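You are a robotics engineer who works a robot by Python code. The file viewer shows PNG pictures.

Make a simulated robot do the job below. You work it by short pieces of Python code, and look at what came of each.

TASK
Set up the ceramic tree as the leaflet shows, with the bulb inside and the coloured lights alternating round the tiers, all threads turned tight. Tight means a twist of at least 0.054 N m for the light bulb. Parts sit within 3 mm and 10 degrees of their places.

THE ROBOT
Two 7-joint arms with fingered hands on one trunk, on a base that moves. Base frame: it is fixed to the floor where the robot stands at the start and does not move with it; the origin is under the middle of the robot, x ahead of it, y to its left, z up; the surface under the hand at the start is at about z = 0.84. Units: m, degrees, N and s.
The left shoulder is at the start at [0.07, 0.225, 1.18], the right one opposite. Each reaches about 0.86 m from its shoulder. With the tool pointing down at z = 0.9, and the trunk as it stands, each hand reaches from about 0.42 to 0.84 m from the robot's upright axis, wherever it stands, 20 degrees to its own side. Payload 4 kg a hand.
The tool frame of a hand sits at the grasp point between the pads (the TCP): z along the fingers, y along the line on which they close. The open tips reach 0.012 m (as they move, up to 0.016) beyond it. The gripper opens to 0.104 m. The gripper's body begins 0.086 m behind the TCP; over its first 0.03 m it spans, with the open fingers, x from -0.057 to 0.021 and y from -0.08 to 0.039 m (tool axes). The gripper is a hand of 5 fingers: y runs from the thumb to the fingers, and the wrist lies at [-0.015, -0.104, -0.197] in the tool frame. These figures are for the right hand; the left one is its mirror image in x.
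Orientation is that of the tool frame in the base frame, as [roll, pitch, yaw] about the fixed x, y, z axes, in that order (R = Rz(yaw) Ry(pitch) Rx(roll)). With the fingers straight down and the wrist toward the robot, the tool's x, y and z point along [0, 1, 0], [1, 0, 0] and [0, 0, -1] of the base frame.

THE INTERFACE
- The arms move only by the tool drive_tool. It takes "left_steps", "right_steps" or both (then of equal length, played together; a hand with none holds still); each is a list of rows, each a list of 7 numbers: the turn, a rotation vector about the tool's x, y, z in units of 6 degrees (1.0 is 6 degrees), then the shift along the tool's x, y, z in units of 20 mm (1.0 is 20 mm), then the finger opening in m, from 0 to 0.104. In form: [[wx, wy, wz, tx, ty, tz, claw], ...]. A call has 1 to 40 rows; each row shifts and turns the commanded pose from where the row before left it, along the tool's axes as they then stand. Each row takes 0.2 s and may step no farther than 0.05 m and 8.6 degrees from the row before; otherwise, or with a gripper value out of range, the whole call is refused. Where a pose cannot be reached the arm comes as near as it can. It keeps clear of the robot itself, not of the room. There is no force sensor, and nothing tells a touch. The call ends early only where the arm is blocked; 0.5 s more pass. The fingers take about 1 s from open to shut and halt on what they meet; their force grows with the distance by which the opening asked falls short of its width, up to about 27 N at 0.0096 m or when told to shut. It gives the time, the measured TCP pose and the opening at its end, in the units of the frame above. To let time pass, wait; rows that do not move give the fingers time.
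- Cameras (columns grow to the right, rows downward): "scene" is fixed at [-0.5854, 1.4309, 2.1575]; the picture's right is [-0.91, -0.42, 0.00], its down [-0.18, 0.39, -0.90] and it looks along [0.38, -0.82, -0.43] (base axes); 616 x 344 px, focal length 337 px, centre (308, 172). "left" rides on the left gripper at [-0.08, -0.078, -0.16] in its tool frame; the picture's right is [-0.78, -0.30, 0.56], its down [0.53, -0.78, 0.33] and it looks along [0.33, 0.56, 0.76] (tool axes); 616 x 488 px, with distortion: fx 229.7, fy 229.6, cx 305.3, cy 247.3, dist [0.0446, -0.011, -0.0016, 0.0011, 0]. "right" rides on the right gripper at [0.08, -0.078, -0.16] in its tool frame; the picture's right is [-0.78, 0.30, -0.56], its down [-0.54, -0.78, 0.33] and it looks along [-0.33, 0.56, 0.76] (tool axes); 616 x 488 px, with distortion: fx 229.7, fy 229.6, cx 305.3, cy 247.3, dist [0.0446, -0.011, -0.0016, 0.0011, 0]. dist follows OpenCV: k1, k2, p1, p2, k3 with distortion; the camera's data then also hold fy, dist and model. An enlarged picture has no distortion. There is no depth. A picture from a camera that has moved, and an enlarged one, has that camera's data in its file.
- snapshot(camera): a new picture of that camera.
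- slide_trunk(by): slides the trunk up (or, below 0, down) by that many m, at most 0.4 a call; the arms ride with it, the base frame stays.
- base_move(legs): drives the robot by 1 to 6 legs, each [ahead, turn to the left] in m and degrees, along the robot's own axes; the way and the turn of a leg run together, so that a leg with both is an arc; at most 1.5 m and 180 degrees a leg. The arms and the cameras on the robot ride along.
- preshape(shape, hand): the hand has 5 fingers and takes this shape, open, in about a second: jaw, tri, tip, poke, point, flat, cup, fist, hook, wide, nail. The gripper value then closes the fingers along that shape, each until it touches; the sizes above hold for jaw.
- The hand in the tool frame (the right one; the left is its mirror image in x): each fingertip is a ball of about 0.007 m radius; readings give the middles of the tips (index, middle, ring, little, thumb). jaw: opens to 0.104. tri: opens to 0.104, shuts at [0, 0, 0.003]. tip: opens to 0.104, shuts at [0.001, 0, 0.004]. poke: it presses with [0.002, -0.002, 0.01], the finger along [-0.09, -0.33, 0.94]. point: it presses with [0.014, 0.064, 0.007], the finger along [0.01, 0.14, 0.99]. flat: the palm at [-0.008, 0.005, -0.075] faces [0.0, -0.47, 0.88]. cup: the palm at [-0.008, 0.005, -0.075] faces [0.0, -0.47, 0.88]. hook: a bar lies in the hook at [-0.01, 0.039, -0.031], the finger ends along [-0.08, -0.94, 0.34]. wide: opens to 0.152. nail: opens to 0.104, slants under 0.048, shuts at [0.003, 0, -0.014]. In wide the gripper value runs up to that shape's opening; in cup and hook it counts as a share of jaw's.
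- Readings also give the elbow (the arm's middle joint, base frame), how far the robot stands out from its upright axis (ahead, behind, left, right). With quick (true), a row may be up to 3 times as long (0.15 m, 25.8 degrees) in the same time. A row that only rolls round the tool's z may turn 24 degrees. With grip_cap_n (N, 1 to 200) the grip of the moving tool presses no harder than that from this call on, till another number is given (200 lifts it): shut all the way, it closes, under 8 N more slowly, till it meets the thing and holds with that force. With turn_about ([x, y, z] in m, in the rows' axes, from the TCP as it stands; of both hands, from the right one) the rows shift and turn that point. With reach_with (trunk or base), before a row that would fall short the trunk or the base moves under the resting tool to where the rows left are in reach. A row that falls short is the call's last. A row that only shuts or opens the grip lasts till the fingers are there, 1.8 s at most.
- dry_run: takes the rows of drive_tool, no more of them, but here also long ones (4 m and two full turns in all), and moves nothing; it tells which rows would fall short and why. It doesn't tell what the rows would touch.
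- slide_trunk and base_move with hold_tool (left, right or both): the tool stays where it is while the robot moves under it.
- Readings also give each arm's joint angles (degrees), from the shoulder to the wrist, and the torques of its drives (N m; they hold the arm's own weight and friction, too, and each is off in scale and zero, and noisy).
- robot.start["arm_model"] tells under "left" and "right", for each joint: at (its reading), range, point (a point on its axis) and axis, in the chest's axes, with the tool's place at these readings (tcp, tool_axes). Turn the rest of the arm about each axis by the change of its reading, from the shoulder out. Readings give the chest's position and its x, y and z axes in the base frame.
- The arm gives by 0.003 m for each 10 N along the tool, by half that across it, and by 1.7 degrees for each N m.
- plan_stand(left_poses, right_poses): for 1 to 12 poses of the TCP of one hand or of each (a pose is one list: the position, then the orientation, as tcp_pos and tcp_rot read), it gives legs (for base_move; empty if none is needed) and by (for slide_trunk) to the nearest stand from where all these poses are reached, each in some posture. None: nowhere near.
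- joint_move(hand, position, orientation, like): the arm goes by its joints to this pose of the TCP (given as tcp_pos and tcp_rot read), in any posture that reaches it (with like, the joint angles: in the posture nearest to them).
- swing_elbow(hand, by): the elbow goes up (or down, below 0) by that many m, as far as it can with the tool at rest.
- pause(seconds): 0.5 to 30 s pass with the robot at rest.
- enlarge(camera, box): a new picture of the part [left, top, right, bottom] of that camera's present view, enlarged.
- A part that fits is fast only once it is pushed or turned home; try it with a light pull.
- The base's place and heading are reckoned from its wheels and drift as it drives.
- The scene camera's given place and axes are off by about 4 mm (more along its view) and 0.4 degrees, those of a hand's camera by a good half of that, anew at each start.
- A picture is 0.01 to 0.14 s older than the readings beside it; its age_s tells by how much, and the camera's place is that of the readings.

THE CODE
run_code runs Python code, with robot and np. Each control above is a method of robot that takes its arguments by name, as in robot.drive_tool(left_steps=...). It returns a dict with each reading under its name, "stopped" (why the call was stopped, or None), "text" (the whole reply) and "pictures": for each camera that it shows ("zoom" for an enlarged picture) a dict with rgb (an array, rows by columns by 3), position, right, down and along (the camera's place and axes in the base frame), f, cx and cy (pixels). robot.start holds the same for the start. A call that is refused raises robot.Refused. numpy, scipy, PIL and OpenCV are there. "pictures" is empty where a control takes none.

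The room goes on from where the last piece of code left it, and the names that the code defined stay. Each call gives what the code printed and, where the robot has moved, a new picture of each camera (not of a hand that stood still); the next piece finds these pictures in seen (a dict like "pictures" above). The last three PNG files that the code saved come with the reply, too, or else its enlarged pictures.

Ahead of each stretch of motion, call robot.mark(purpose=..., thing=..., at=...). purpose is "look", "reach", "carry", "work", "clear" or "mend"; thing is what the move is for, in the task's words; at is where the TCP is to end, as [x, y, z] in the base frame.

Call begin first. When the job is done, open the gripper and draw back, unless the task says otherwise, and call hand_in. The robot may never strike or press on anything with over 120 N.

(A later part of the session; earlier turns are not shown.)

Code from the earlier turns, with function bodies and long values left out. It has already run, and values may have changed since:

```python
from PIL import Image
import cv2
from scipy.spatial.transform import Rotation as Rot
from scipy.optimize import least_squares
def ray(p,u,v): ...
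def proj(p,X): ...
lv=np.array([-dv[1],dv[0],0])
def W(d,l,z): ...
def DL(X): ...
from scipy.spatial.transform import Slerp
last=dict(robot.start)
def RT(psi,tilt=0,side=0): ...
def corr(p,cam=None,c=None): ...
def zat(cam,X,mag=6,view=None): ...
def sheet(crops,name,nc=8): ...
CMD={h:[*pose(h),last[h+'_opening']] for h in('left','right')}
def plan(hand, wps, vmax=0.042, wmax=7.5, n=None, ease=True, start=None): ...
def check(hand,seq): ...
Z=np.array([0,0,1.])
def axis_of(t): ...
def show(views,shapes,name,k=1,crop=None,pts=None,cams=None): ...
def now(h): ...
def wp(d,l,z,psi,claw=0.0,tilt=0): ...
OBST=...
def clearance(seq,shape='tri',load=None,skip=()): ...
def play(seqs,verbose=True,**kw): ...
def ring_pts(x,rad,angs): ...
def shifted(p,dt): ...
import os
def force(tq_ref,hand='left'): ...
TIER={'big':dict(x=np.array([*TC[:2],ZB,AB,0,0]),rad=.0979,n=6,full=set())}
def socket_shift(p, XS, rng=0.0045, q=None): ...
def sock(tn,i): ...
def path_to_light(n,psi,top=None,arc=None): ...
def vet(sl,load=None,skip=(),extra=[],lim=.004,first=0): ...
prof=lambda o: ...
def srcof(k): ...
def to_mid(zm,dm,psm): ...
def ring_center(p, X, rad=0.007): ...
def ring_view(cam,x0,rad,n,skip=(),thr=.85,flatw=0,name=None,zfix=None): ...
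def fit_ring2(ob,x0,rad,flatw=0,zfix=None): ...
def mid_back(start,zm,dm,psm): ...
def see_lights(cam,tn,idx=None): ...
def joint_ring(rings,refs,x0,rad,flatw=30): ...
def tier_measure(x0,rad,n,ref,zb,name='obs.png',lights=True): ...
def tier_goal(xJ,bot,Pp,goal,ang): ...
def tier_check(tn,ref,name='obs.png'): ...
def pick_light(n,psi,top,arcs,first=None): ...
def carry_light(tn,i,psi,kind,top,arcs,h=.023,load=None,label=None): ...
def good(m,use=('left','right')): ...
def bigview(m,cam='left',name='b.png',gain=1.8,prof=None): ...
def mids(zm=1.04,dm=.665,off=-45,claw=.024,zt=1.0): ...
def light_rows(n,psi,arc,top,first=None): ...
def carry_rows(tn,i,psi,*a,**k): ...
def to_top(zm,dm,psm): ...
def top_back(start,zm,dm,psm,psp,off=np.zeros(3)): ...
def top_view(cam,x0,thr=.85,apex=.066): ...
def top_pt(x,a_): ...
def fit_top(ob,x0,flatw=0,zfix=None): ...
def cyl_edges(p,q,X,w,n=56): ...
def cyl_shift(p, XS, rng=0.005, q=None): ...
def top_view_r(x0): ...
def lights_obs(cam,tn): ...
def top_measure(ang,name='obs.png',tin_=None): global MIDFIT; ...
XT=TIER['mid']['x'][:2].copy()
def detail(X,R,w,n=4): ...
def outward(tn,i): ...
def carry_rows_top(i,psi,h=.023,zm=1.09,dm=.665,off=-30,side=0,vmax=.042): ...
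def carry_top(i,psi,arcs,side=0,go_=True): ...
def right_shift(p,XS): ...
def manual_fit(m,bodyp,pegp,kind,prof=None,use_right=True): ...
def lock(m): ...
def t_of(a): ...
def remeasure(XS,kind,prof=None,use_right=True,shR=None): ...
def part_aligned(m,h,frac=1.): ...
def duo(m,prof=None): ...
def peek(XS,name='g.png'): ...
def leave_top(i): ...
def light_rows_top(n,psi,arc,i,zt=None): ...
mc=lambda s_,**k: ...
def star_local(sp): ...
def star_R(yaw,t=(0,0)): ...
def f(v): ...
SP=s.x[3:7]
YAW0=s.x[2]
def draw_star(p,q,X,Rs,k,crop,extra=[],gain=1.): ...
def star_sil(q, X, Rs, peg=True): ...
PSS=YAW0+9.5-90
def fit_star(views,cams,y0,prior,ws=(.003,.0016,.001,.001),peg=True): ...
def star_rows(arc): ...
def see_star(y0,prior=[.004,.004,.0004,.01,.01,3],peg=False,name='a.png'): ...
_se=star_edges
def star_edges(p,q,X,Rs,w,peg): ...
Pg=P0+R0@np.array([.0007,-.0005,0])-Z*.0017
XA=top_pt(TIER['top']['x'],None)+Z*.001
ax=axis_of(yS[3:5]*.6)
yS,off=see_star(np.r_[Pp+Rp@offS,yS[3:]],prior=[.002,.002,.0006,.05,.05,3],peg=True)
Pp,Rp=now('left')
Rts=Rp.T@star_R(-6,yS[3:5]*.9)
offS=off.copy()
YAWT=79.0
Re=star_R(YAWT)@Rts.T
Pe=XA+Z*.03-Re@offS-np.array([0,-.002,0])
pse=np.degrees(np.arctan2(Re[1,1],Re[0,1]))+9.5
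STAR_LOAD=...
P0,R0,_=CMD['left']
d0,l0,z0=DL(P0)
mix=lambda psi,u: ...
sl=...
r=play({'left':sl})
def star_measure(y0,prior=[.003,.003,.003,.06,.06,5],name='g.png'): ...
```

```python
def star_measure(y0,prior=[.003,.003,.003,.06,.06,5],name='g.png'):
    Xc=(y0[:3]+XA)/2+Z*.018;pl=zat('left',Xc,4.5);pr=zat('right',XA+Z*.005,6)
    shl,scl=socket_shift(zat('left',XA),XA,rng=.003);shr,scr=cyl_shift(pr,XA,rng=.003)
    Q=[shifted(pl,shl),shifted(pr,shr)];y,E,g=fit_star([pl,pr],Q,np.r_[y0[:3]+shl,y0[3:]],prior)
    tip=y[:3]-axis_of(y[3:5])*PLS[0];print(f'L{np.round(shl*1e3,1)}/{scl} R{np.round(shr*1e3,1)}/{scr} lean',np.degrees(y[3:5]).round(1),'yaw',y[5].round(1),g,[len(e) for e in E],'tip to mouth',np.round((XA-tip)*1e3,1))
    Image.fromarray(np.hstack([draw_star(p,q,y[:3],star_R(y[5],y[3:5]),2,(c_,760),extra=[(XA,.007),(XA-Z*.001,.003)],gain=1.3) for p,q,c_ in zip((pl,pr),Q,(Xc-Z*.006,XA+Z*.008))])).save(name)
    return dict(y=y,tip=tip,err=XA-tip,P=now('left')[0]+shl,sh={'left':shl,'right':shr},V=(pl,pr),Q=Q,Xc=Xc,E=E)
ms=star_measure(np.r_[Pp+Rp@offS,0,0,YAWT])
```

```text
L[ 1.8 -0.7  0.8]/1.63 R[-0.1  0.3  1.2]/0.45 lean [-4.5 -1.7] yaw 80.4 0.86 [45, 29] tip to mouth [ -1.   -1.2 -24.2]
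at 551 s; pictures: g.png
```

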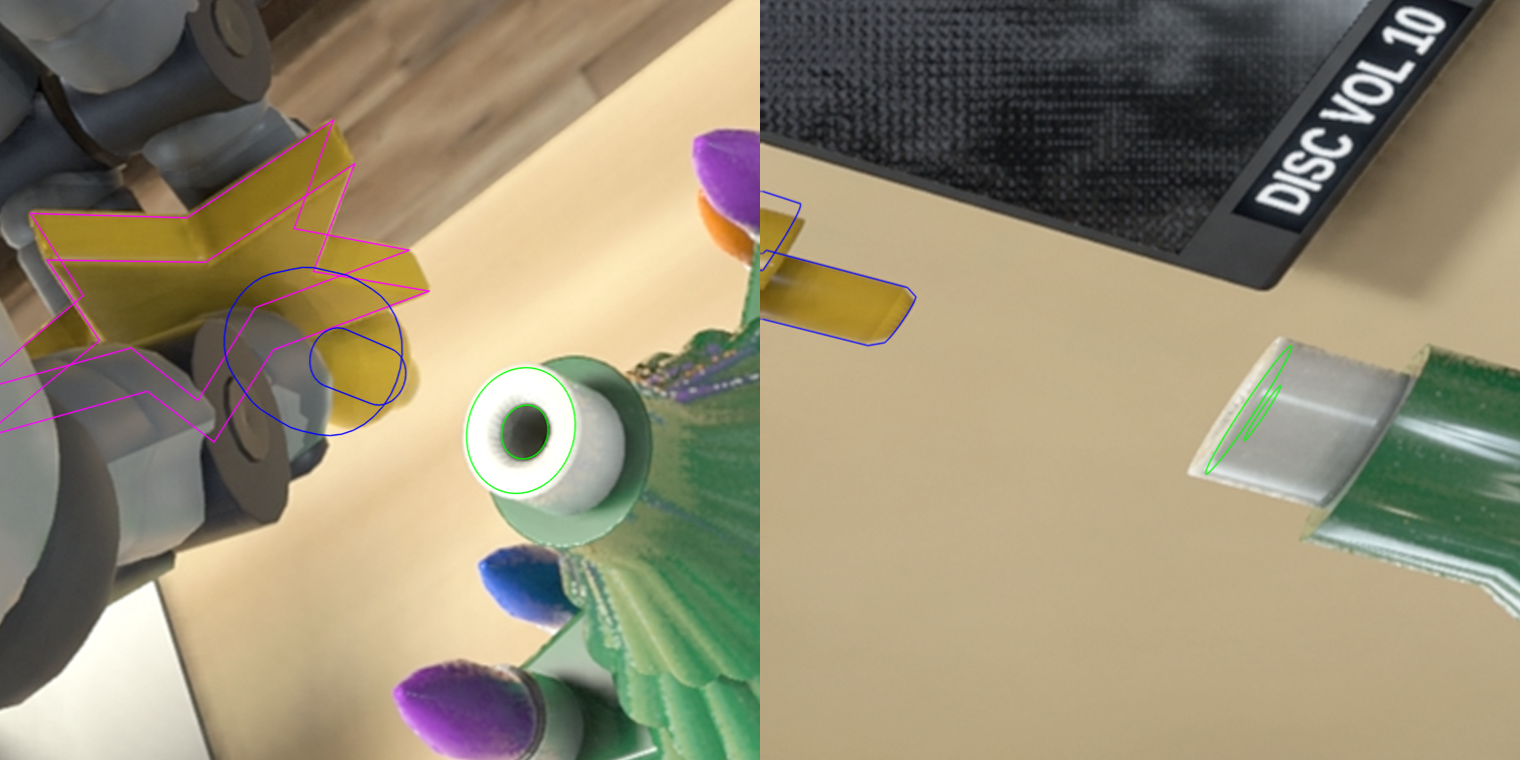

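```python
pr=ms['V'][1];qr=ms['Q'][1];uv=proj(qr,XA)+np.array([-6.5,-2.5]);q0=corr(pr);o_,dr_=ray(q0,*uv);v_=XA-o_;SHA=v_-dr_*(v_@dr_);print(SHA)
star_edges=_se;FOOT=[(0,.0063),(.003,.0065),(.008,.0064),(.012,.0056),(.016,.003)]
def star_measure(y0,prior=[.003,.003,.003,.06,.06,5],name='g.png',shr=None):
    Xc=(y0[:3]+XA)/2+Z*.018;pl=zat('left',Xc,4.5);pr=zat('right',XA+Z*.005,6)
    shl,scl=socket_shift(zat('left',XA),XA,rng=.003);shr=SHA if shr is None else shr
    Q=[shifted(pl,shl),shifted(pr,shr)];y,E,g=fit_star([pl,pr],Q,np.r_[y0[:3],y0[3:]],prior)
    tip=y[:3]-axis_of(y[3:5])*PLS[0];Pp,Rp=now('left');print(f'L{np.round(shl*1e3,1)}/{scl} lean',np.degrees(y[3:5]).round(1),'yaw',y[5].round(1),g,[len(e) for e in E],'in tool',np.round(Rp.T@(y[:3]-Pp-shl)*1e3,1),'tip to mouth',np.round((XA-tip)*1e3,1))
    if name: Image.fromarray(np.hstack([draw_star(p,q,y[:3],star_R(y[5],y[3:5]),2,(c_,760),extra=[(XA,.007),(XA-Z*.001,.003)],gain=1.3) for p,q,c_ in zip((pl,pr),Q,(Xc-Z*.006,XA+Z*.008))])).save(name)
    return dict(y=y,tip=tip,err=XA-tip,P=Pp+shl,sh={'left':shl,'right':shr},V=(pl,pr),Q=Q,Xc=Xc,E=E,g=g)
y0=ms['y'].copy();y0[2]-=.0015
for h_ in(.025,.027,.026):
    SP=np.r_[h_,SP[1:]];ms2=star_measure(y0)
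ms=ms2
```

```text
[-0.0002  0.0004  0.0002]
L[ 1.8 -0.8  0.8]/1.63 lean [-3.6 -1.3] yaw 80.4 0.77 [48, 30] in tool [ 0.1 -1.  26.6] tip to mouth [ -0.   -0.8 -23.2]
L[ 1.8 -0.7  0.8]/1.63 lean [-5.5 -2.2] yaw 80.6 0.88 [49, 29] in tool [-0.2 -1.2 26.5] tip to mouth [ -0.   -0.7 -23.3]
L[ 1.8 -0.7  0.8]/1.63 lean [-4.6 -1.8] yaw 80.6 0.85 [48, 30] in tool [-0.  -1.1 26.5] tip to mouth [ -0.   -0.8 -23.2]
at 551 s; pictures: g.png
```

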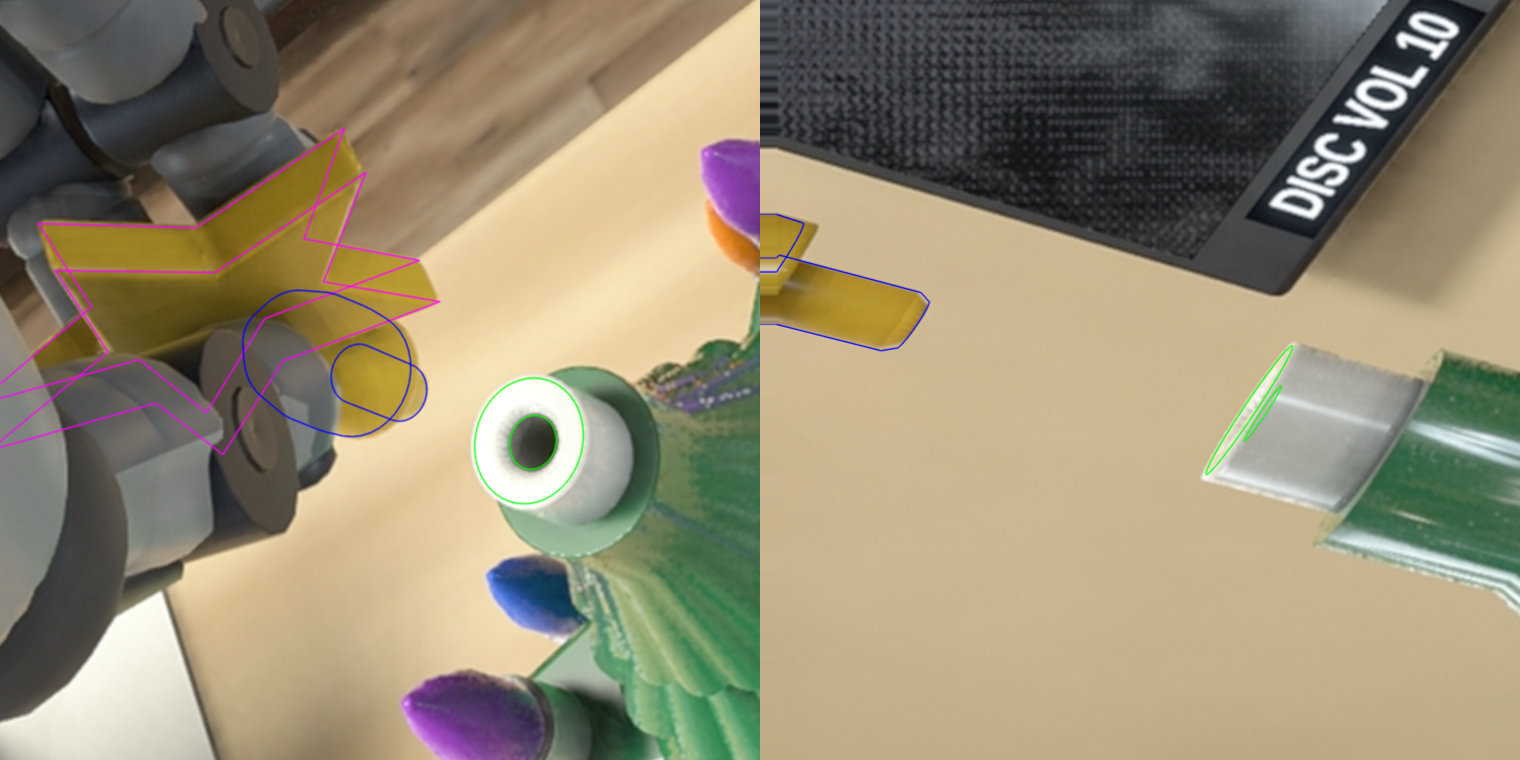

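```python
SP=np.r_[.025,SP[1:]];FOOT=[(-.001,.0063),(.002,.0065),(.007,.0064),(.011,.0056),(.015,.003)]
ms=star_measure(ms['y'],name=None)
def star_goal(ms,h,frac=1.):
    y=ms['y'];dR=Rot.from_rotvec(Rot.from_matrix(star_R(YAWT)@star_R(y[5],y[3:5]).T).as_rotvec()*frac).as_matrix();arm=ms['P']-ms['tip']
    return CMD['left'][0]+ms['err']+Z*h+(dR@arm-arm),dR@CMD['left'][1],dR
Pp,Rp=now('left');offS=Rp.T@(ms['y'][:3]-ms['P']);P1,R1,dR=star_goal(ms,.0055)
robot.mark(purpose='work',thing='star',at=[float(v) for v in XA+Z*.028])
play({'left':plan('left',[(P1,R1,0.0)],vmax=.007,wmax=1.5)})
Pp,Rp=now('left');ms=star_measure(np.r_[Pp+Rp@offS+ms['sh']['left'],0,0,YAWT])
```

```text
L[ 1.8 -0.8  0.8]/1.63 lean [-3.4 -1.3] yaw 80.2 0.81 [49, 34] in tool [-0.  -1.1 26.5] tip to mouth [  0.1  -0.7 -23.3]
left t 551.8 P [ 0.5842 -0.6075  1.1464] err mm [ 1.3 -3.5  0.8] deg [ 0.2 -0.4  0. ] open 0.0036 q [109.0, 6.8, -91.5, 68.1, 65.6, -98.4, 85.2]
L[-0.6 -0.3 -0.4]/1.26 lean [0.4 0.1] yaw 79.0 0.71 [54, 55] in tool [ 0.4 -0.9 27.3] tip to mouth [-1.5  1.5 -4. ]
at 552 s; pictures: scene, left, g.png
```

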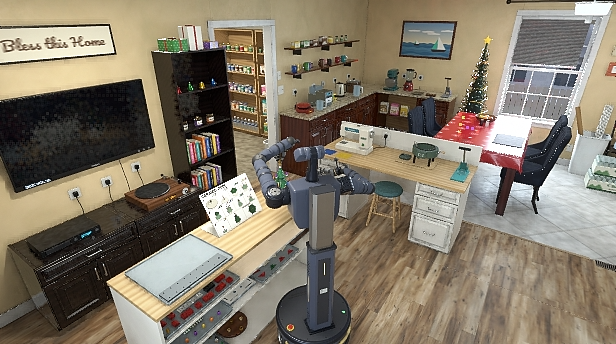

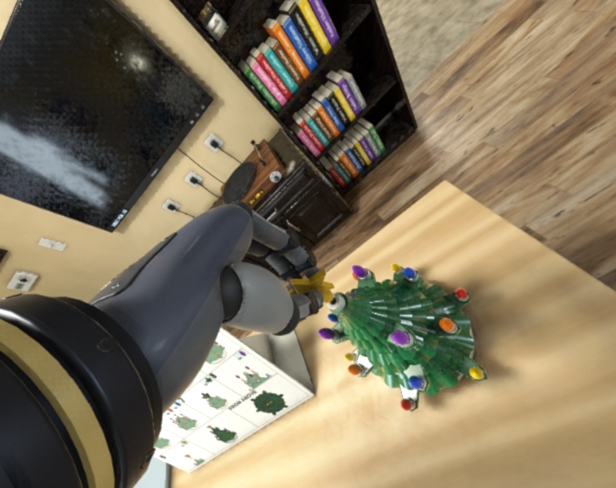

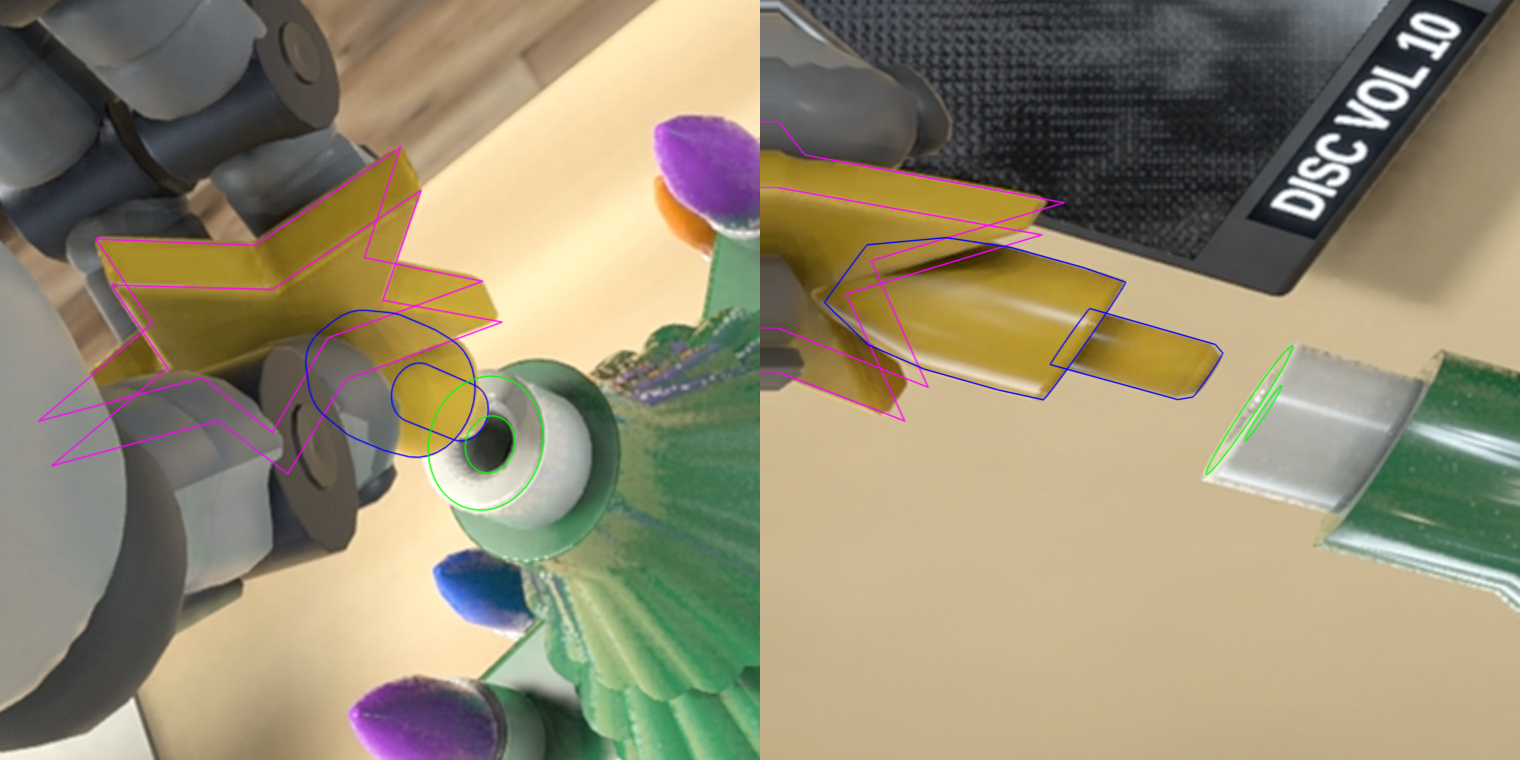

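```python
Pp,Rp=now('left');offS=Rp.T@(ms['y'][:3]-ms['P'])
play({'left':[(CMD['left'][0]+np.array([-.0012,.0012,-.001]),CMD['left'][1],0.0)]})
Pp,Rp=now('left');ms=star_measure(np.r_[Pp+Rp@offS+ms['sh']['left'],0,0,YAWT])
```

```text
left t 553.0 P [ 0.5807 -0.6039  1.1447] err mm [-1.  -1.1  0.1] deg [ 0.2 -0.5  0. ] open 0.0032 q [109.9, 7.1, -92.8, 69.1, 67.0, -98.1, 86.1]
L[ 1.5 -0.4  0.7]/1.09 lean [-0.  1.] yaw 78.2 0.77 [53, 53] in tool [ 0.6 -0.  28.8] tip to mouth [-0.  -0.8 -2.4]
at 553 s; pictures: scene, g.png
```

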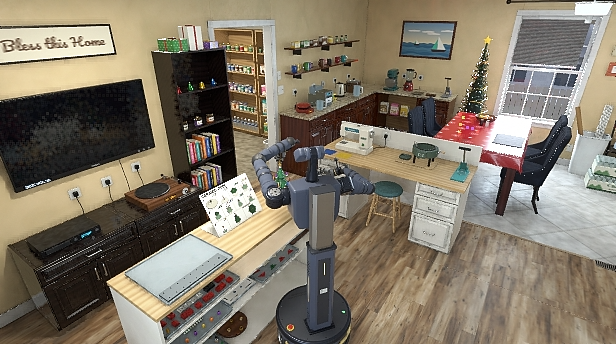

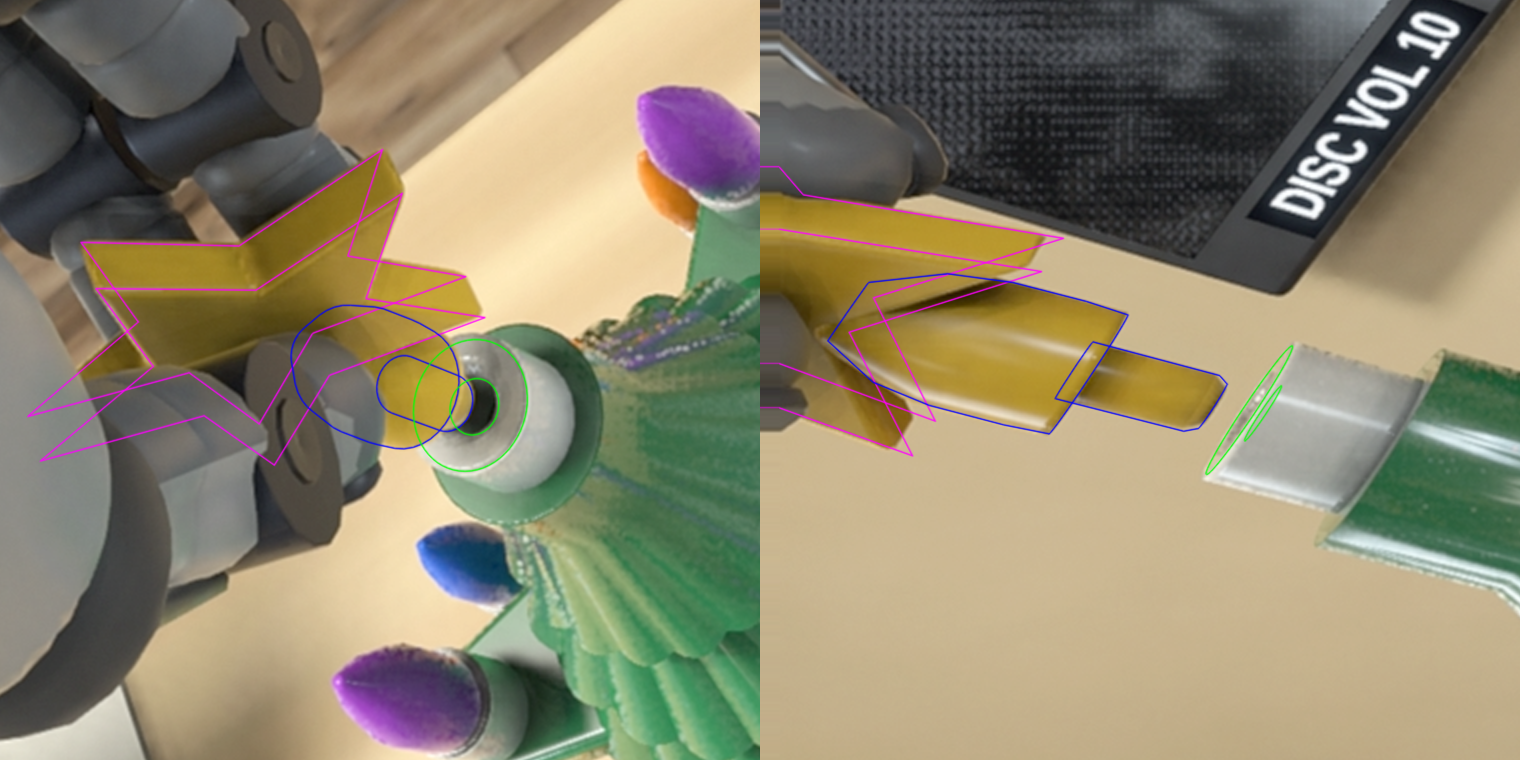

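```python
P0,R0,_=CMD['left'];dxy=np.array([.0002,-.0005,0]);tq=np.array(last['left_joint torques']);offS=now('left')[1].T@(ms['y'][:3]-ms['P'])
play({'left':plan('left',[(P0+dxy-Z*.002,R0,0.0),(P0+dxy-Z*.0117,R0,0.0)],vmax=.004)});print(force(tq))
def star_measure2(y0,name='g.png'):
    pl=zat('left',XA+Z*.018,4.5);pr=zat('right',XA+Z*.005,6);Q=[shifted(pl,ms['sh']['left']*.5),shifted(pr,SHA)]
    y,E,g=fit_star([pl,pr],Q,y0,[.003,.003,.003,.06,.06,5],peg=False)
    print('foot off',np.round((y[:3]-XA-[0,0,.001])*1e3,1),'lean',np.degrees(y[3:5]).round(1),'yaw',y[5].round(1),g,[len(e) for e in E])
    ims=[]
    for p,q,c_ in zip((pl,pr),Q,(XA+Z*.014,XA+Z*.008)):
        p=dict(p);p['rgb']=np.clip(255*(p['rgb']/255.)**(1/1.3),0,255).astype(np.uint8);show([p],[],'t.png',k=2,crop=(c_,720),cams=[q]);ims.append(np.array(Image.open('t.png')));os.remove('t.png')
    Image.fromarray(np.hstack(ims)).save(name);return y
yF=star_measure2(np.r_[XA+Z*.0015,0,0,YAWT])
```

```text
left t 554.4 P [ 0.5814 -0.6043  1.133 ] err mm [-0.5 -1.   0.1] deg [ 0.1 -0.4  0. ] open 0.0032 q [108.8, 7.5, -93.1, 70.2, 66.2, -97.6, 87.1]
[ 0.5 -0.4 -1.2]
foot off [-1.6 -0.4  0.2] lean [-0.1  1.9] yaw 78.2 0.57 [51, 29]
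at 554 s; pictures: scene, left, g.png
```

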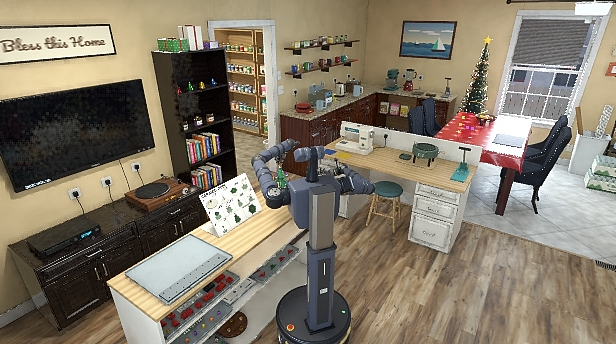

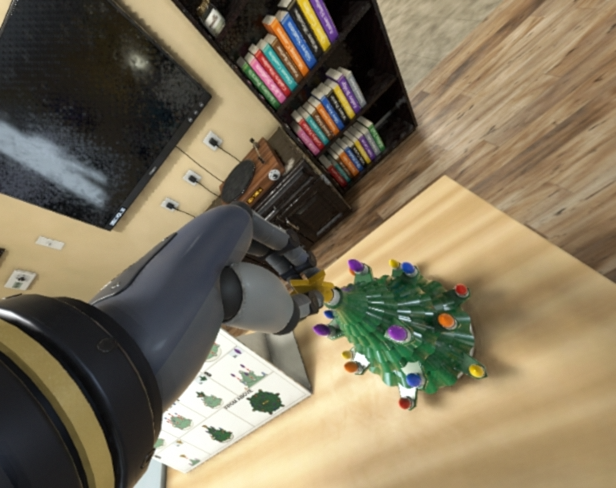

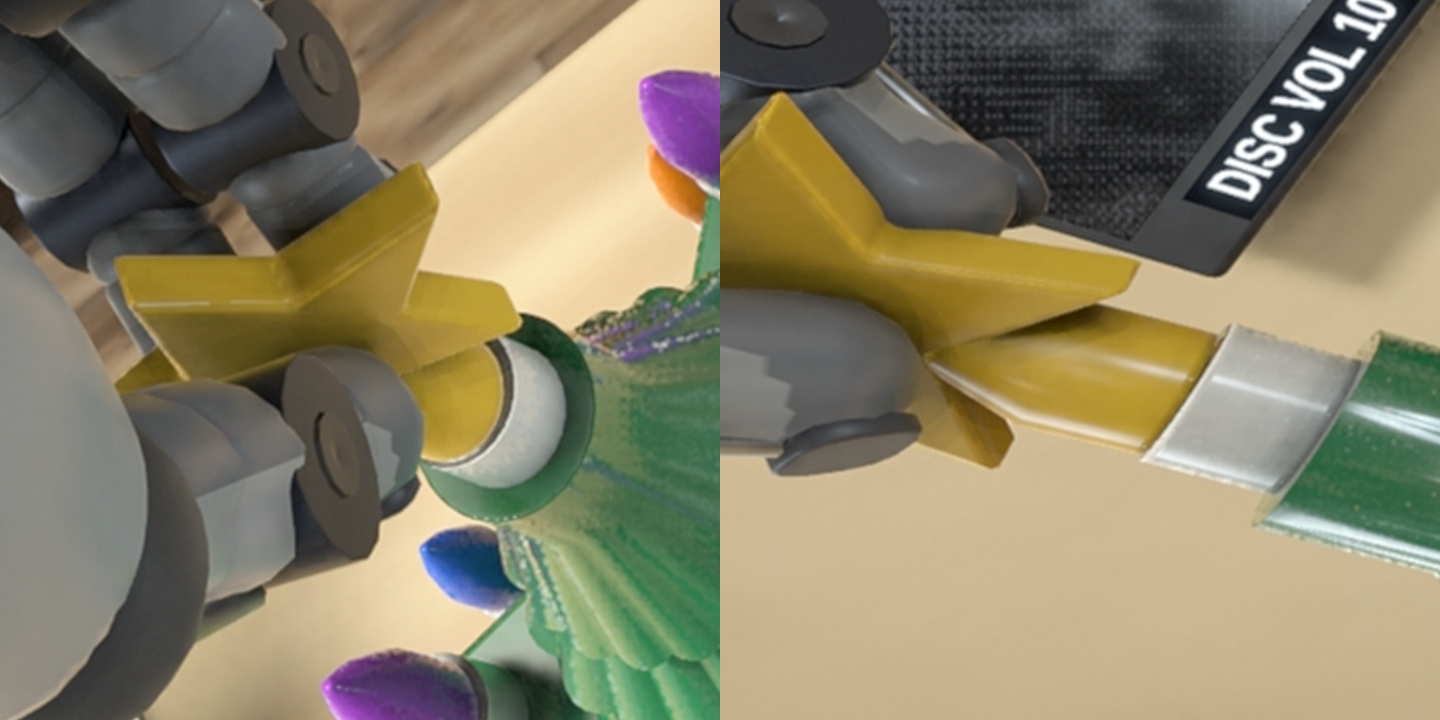

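```python
Ps,R0,_=CMD['left'];Ps=Ps.copy();tq=np.array(last['left_joint torques'])
play({'left':plan('left',[(Ps-Z*.005,R0,0.0)],vmax=.003)});print('press',force(tq),last['left_fingertips'])
yF=star_measure2(np.r_[XA+Z*.001,0,0,YAWT],'a.png')
play({'left':plan('left',[(Ps+Z*.003,R0,0.0)],vmax=.003)});print('pull',force(tq))
yF=star_measure2(np.r_[XA+Z*.003,0,0,YAWT],'b.png')
```

```text
left t 555.3 P [ 0.5824 -0.604   1.1317] err mm [ 0.5 -0.7  3.8] deg [-0.  -0.5 -0.1] open 0.0033 q [108.7, 7.6, -93.1, 70.3, 66.0, -97.5, 87.3]
press [-0.7  0.7 -5.4] [[-0.0075, 0.008, 0.003], [0.0083, 0.0068, 0.004], [0.0255, -0.0037, -0.0655], [0.0366, -0.0059, -0.0708], [0.0, -0.0089, 0.0035]]
foot off [0.2 0.1 0. ] lean [1.1 1.5] yaw 77.5 0.71 [53, 22]
left t 556.8 P [ 0.5828 -0.6045  1.1348] err mm [ 0.9 -1.2 -1.1] deg [ 0.2 -0.4  0. ] open 0.0034 q [108.9, 7.4, -92.8, 69.7, 66.2, -97.8, 86.7]
pull [-0.2  0.8  2.4]
foot off [0.1 0.3 2.4] lean [0.3 1.7] yaw 77.8 0.85 [52, 19]
at 557 s; pictures: scene, a.png, b.png
```

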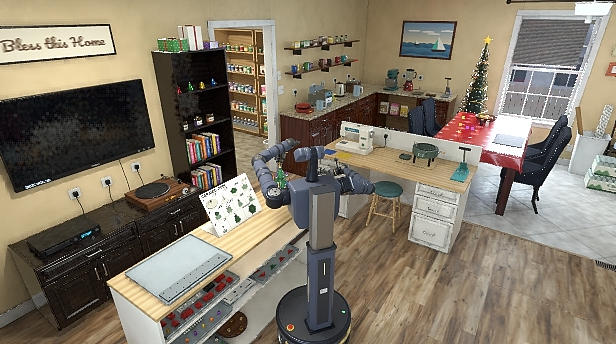

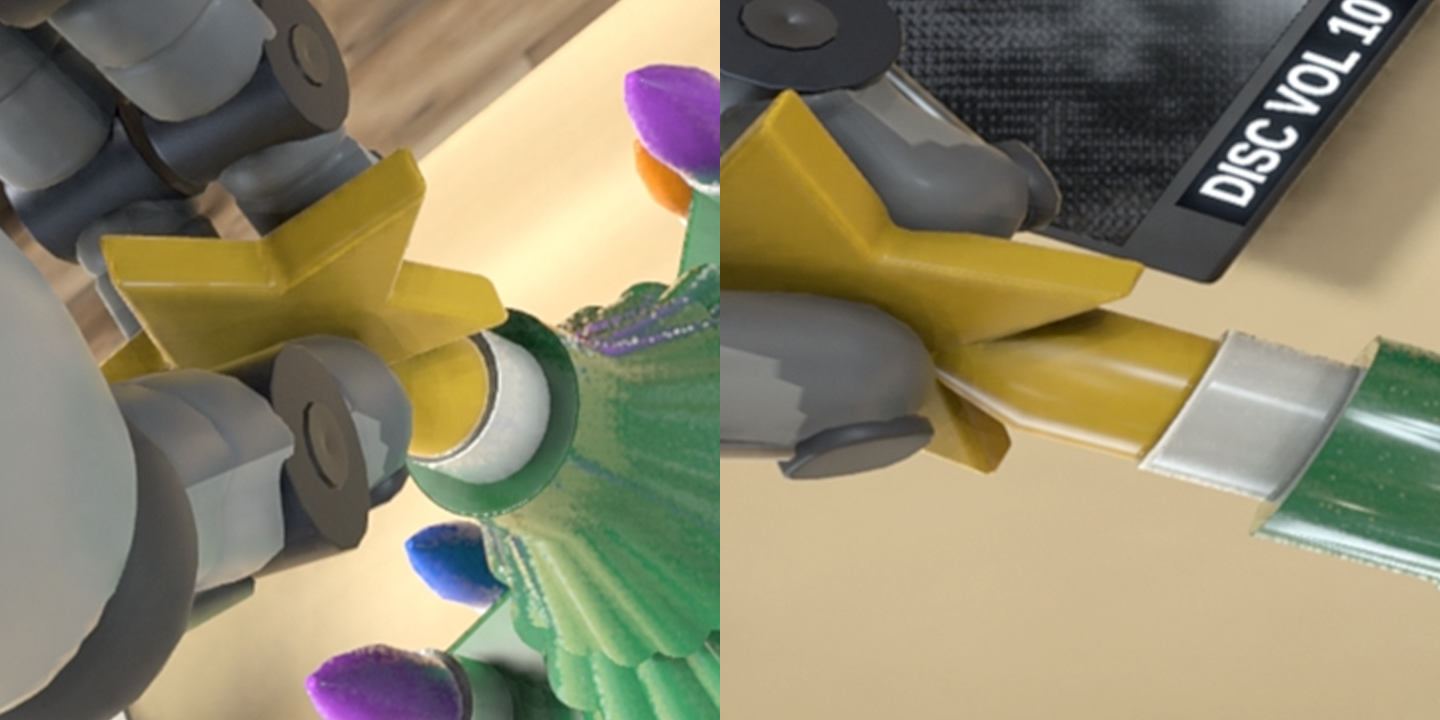

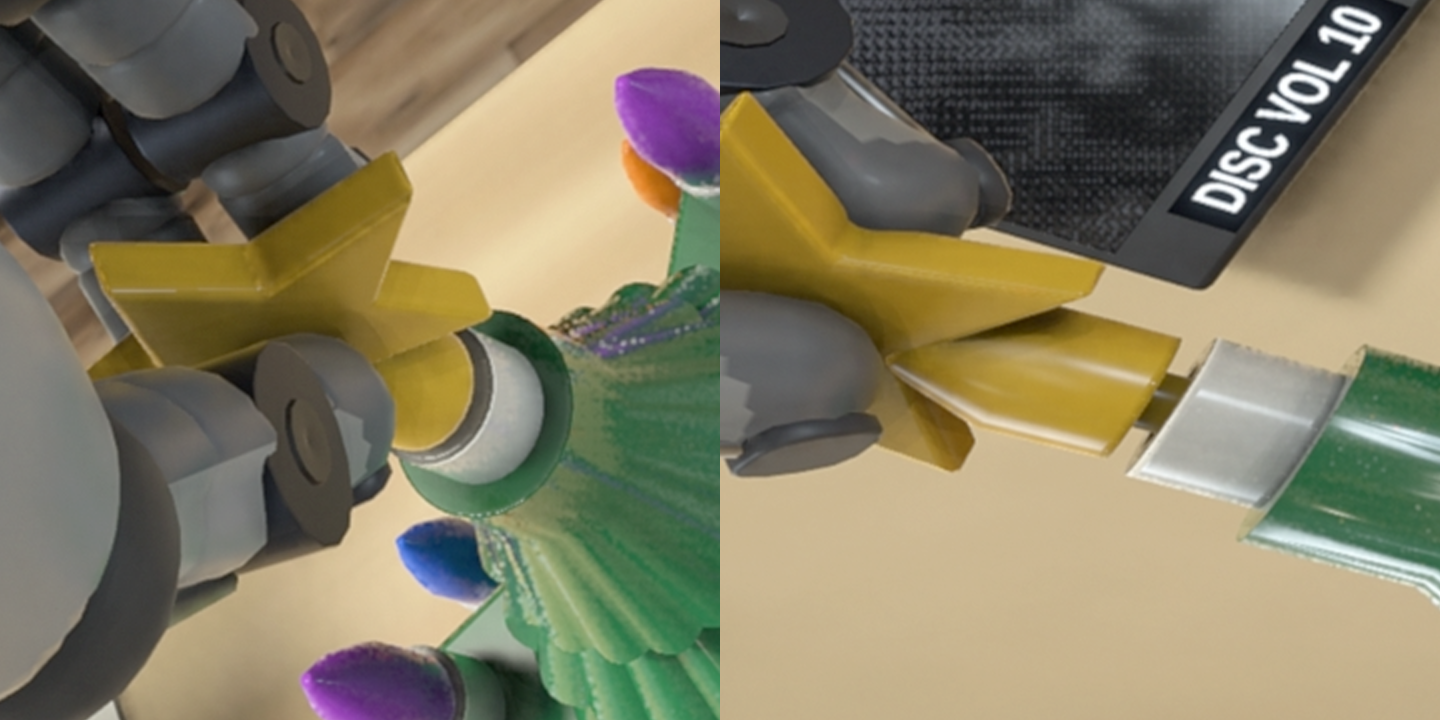

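```python
R1=Rot.from_euler('z',1.0,degrees=True).as_matrix()@R0
play({'left':plan('left',[(Ps-Z*.0012,R1,0.0)],vmax=.003)},verbose=False)
robot.mark(purpose='clear',thing='star',at=[float(v) for v in W(.56,-.33,1.21)])
play({'left':[(Ps-Z*.0012,R1,0.03)]})
yF=star_measure2(np.r_[XA+Z*.001,0,0,YAWT])
```

```text
left t 559.2 P [ 0.5833 -0.6045  1.131 ] err mm [ 1.4 -1.2 -0.7] deg [ 0.2 -0.3 -0.3] open 0.0297 q [108.6, 7.3, -92.9, 69.8, 66.0, -98.1, 87.6]
foot off [0.6 0.1 0.3] lean [1.5 1.2] yaw 78.4 0.77 [76, 11]
at 559 s; pictures: scene, left, g.png
```

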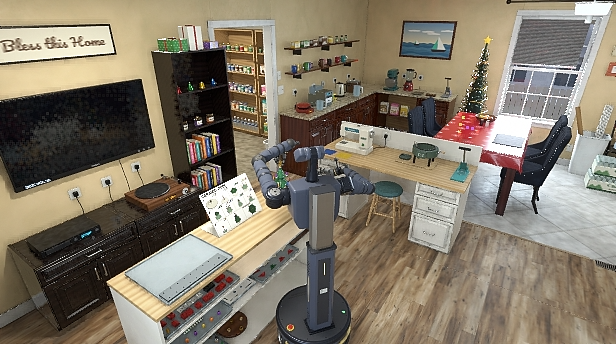

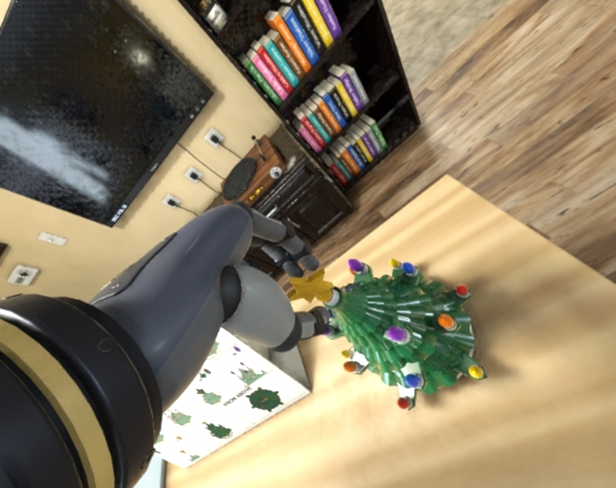

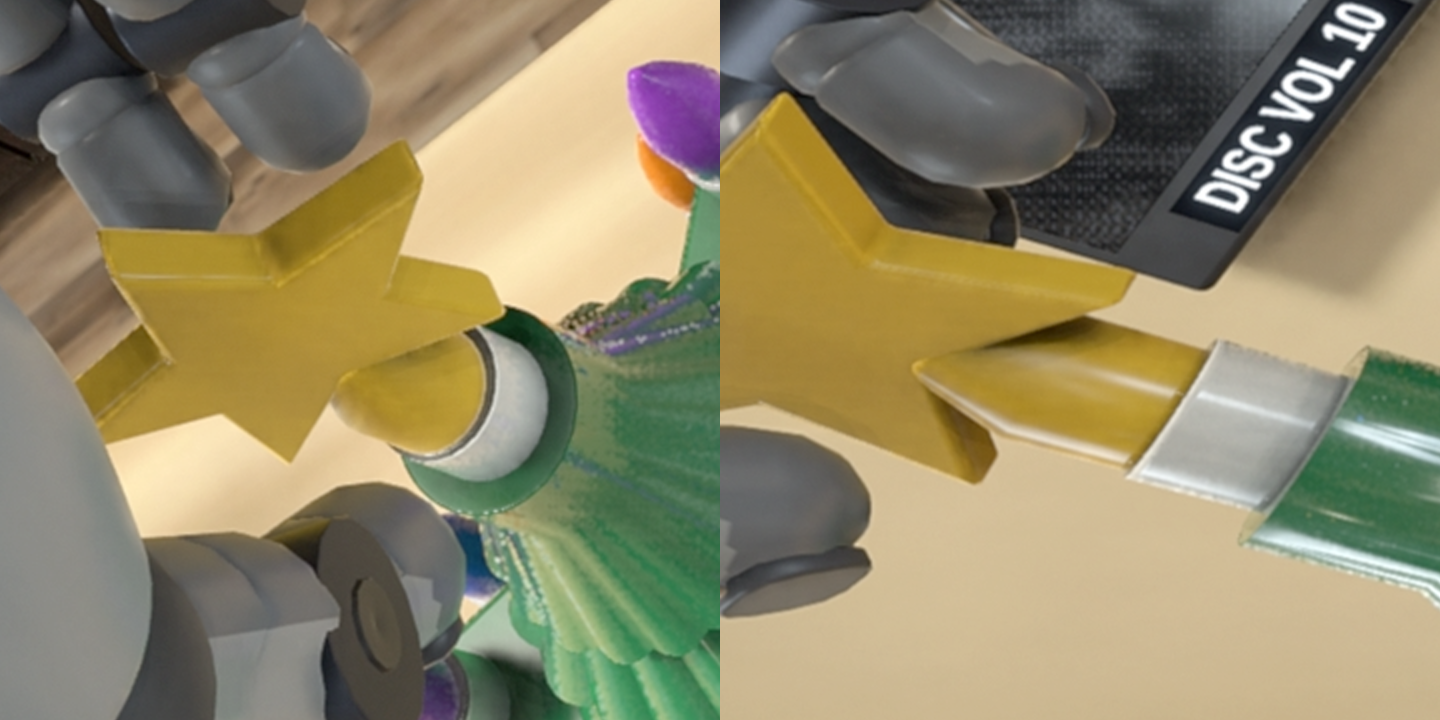

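```python
OBST['star']=(XA,[(0,XA[2]+.05),(.006,XA[2]+.05),(.023,XA[2]+.034),(.023,XA[2])])
P0,R0,_=CMD['left'];pre=[(P0+Z*.006,R0,.03),(P0+Z*.018,R0,.032)]
sl=pre+plan('left',[(P0+Z*.055,R0,.04),(W(.63,-.43,1.205),RT(-22),.07),(W(.59,-.34,1.20),RT(-40),.09)],start=pre[-1],vmax=.035,wmax=6)
print(len(sl),check('left',sl),[mc(s_) for s_ in sl])
assert check('left',sl).startswith('every') and min(mc(s_) for s_ in sl[4:])>.012
robot.mark(purpose='clear',thing='star',at=[float(v) for v in sl[-1][0]]);play({'left':sl})
TIER['top']['full']={0,1,2}
OB={(c,tn):lights_obs(c,tn) for c in('left','right') for tn in('big','mid','top')}
sheet(sum([OB[c,tn][1] for c in('left','right') for tn in('big','mid','top')],[]),'obs.png',10)
def f(v):
    r=[v[9:]/.001,(v[:2]-TIER['big']['x'][:2])/.0005]
    for j,tn in enumerate(('big','mid','top')):
        x=np.r_[v[3*j:3*j+2],TIER[tn]['x'][2],v[3*j+2],0,0]
        for k,c in enumerate(('left','right')): r+=[proj(shifted(p,v[9+3*k:12+3*k]),ring_pts(x,TIER[tn]['rad'],[a_])[0]+Z*.011)-uv for p,a_,uv in OB[c,tn][0]]
    return np.concatenate(r)
s=least_squares(f,np.r_[np.concatenate([TIER[t]['x'][[0,1,3]] for t in('big','mid','top')]),np.zeros(6)],x_scale=[1e-3,1e-3,1]*3+[1e-3]*6,loss='soft_l1');print(s.x[:9].reshape(3,3),s.x[9:],np.abs(s.fun).max(),{k:len(v[0]) for k,v in OB.items()})
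a_=zat('left',np.r_[XT,1.0],2);b_=zat('right',np.r_[XT,.99],1.7);Image.fromarray(np.hstack([cv2.resize(p['rgb'],None,fx=1.3,fy=1.3,interpolation=cv2.INTER_CUBIC) for p in(a_,b_)])).save('a.png')
```

```text
11 every row is in reach [-0.009, -0.002, 0.008, 0.029, 0.034, 0.04, 0.054, 0.07, 0.08, 0.08, 0.08]
left t 561.9 P [ 0.5239 -0.4337  1.1996] err mm [-1.9 -1.  -0.4] deg [-0.  -0.3 -0.2] open 0.0917 q [114.2, 39.5, -77.2, 112.4, 83.3, -95.5, 67.5]
[[  0.5834  -0.6059 -40.6177]
 [  0.5835  -0.6052 -12.8391]
 [  0.5831  -0.6048 199.5087]] [ 0.0001  0.0006  0.0001  0.001  -0.0002 -0.0006] 4.117470845574417 {('left', 'big'): 3, ('left', 'mid'): 5, ('left', 'top'): 2, ('right', 'big'): 4, ('right', 'mid'): 3, ('right', 'top'): 2}
at 562 s; pictures: scene, left, obs.png, a.png
```

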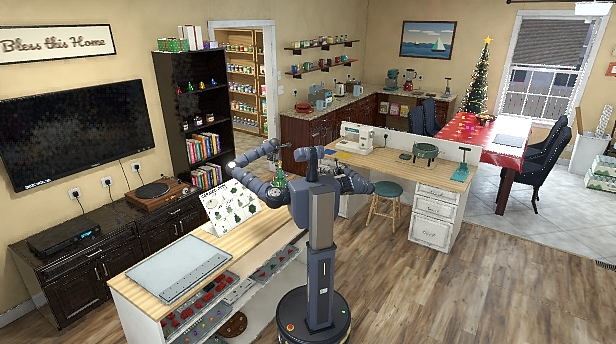

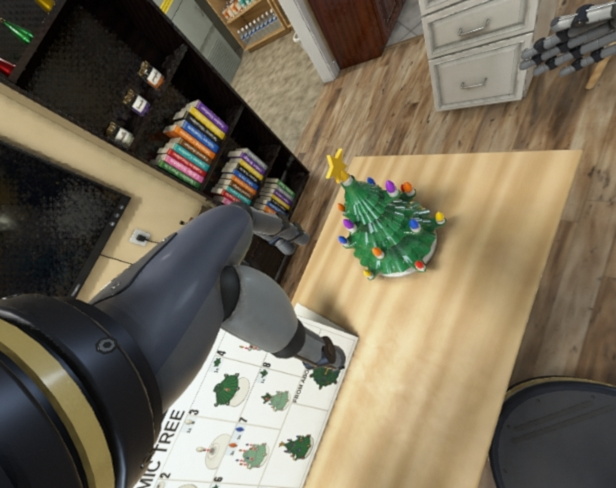

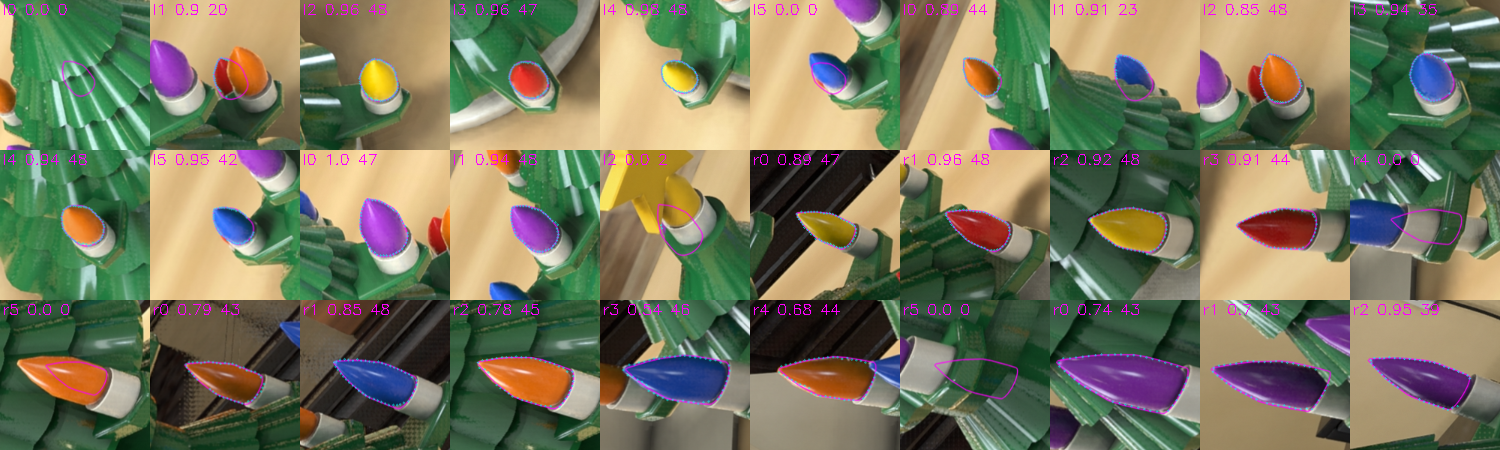

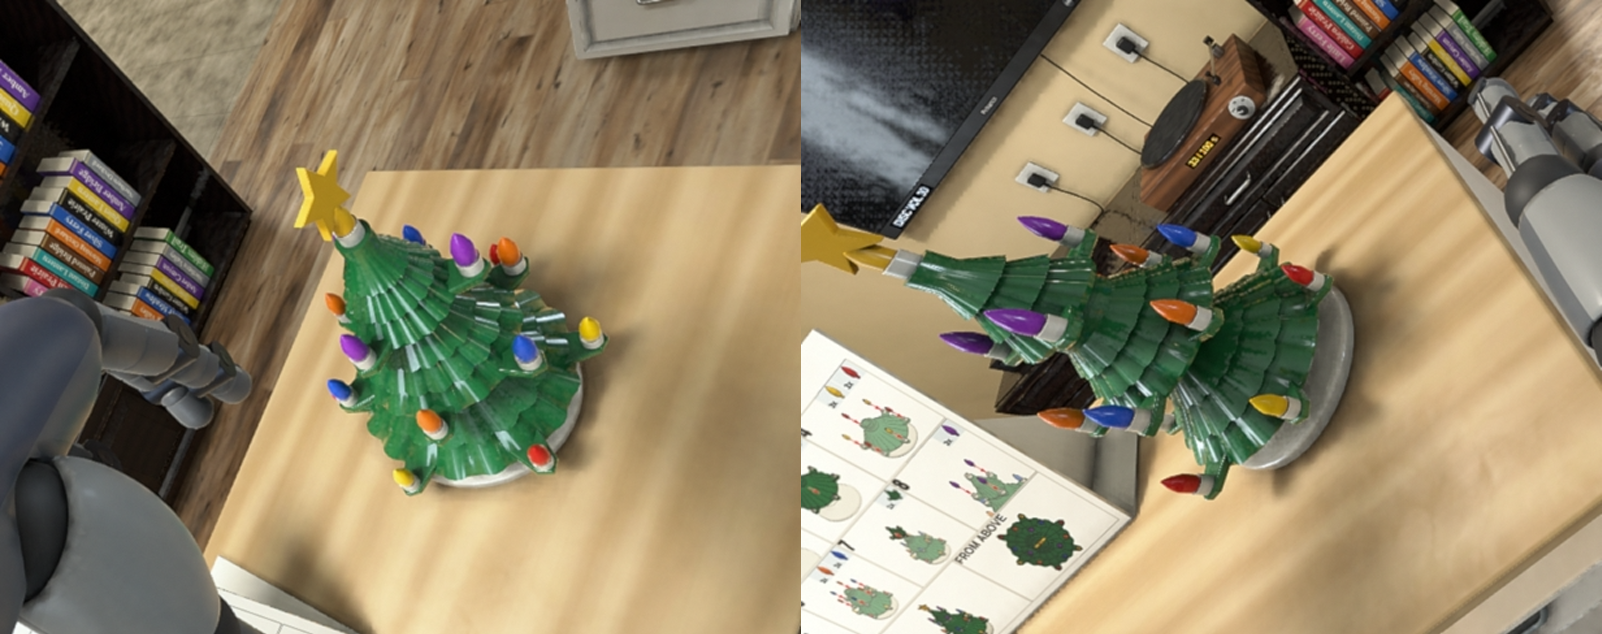

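```python
pl=zat('left',XA+Z*.025,6);pr=zat('right',XA+Z*.005,6)
y,E,g=fit_star([pl,pr],[corr(pl),shifted(pr,SHA)],np.r_[XA+Z*.001,0,0,YAWT],[.003,.003,.003,.06,.06,5],peg=False)
print('star foot off',np.round((y[:3]-XA-[0,0,.001])*1e3,1),'lean',np.degrees(y[3:5]).round(1),'yaw',y[5].round(1),g)
p5=zat('left',sock('big',5)+Z*.012,6);ps=zat('scene',np.array([.66,.3,.87]),3)
Image.fromarray(np.hstack([pl['rgb'],p5['rgb'],np.vstack([ps['rgb'],np.zeros((488-ps['rgb'].shape[0],ps['rgb'].shape[1],3),np.uint8)])])).save('a.png')
```

```text
star foot off [-0.9 -0.4  0.3] lean [-1.1 -0. ] yaw 80.3 0.76
at 562 s; pictures: a.png
```

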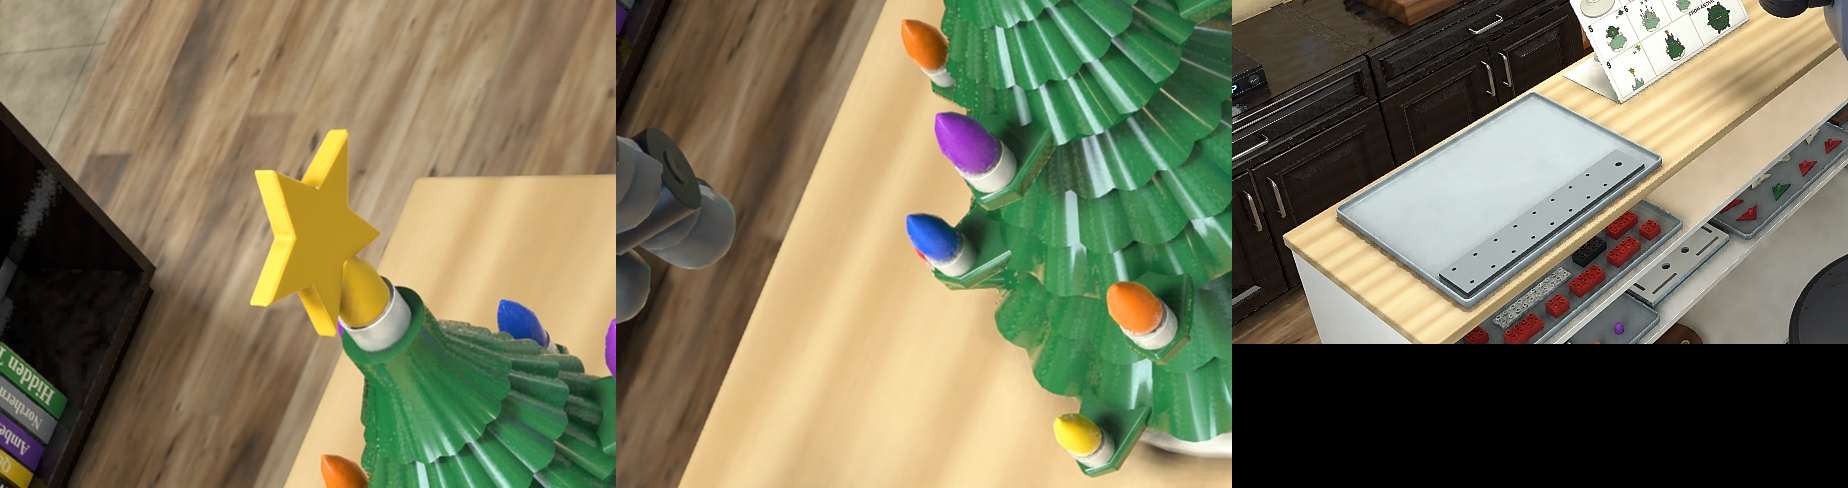

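Request:
hand_in()

```text
Handed in.
```

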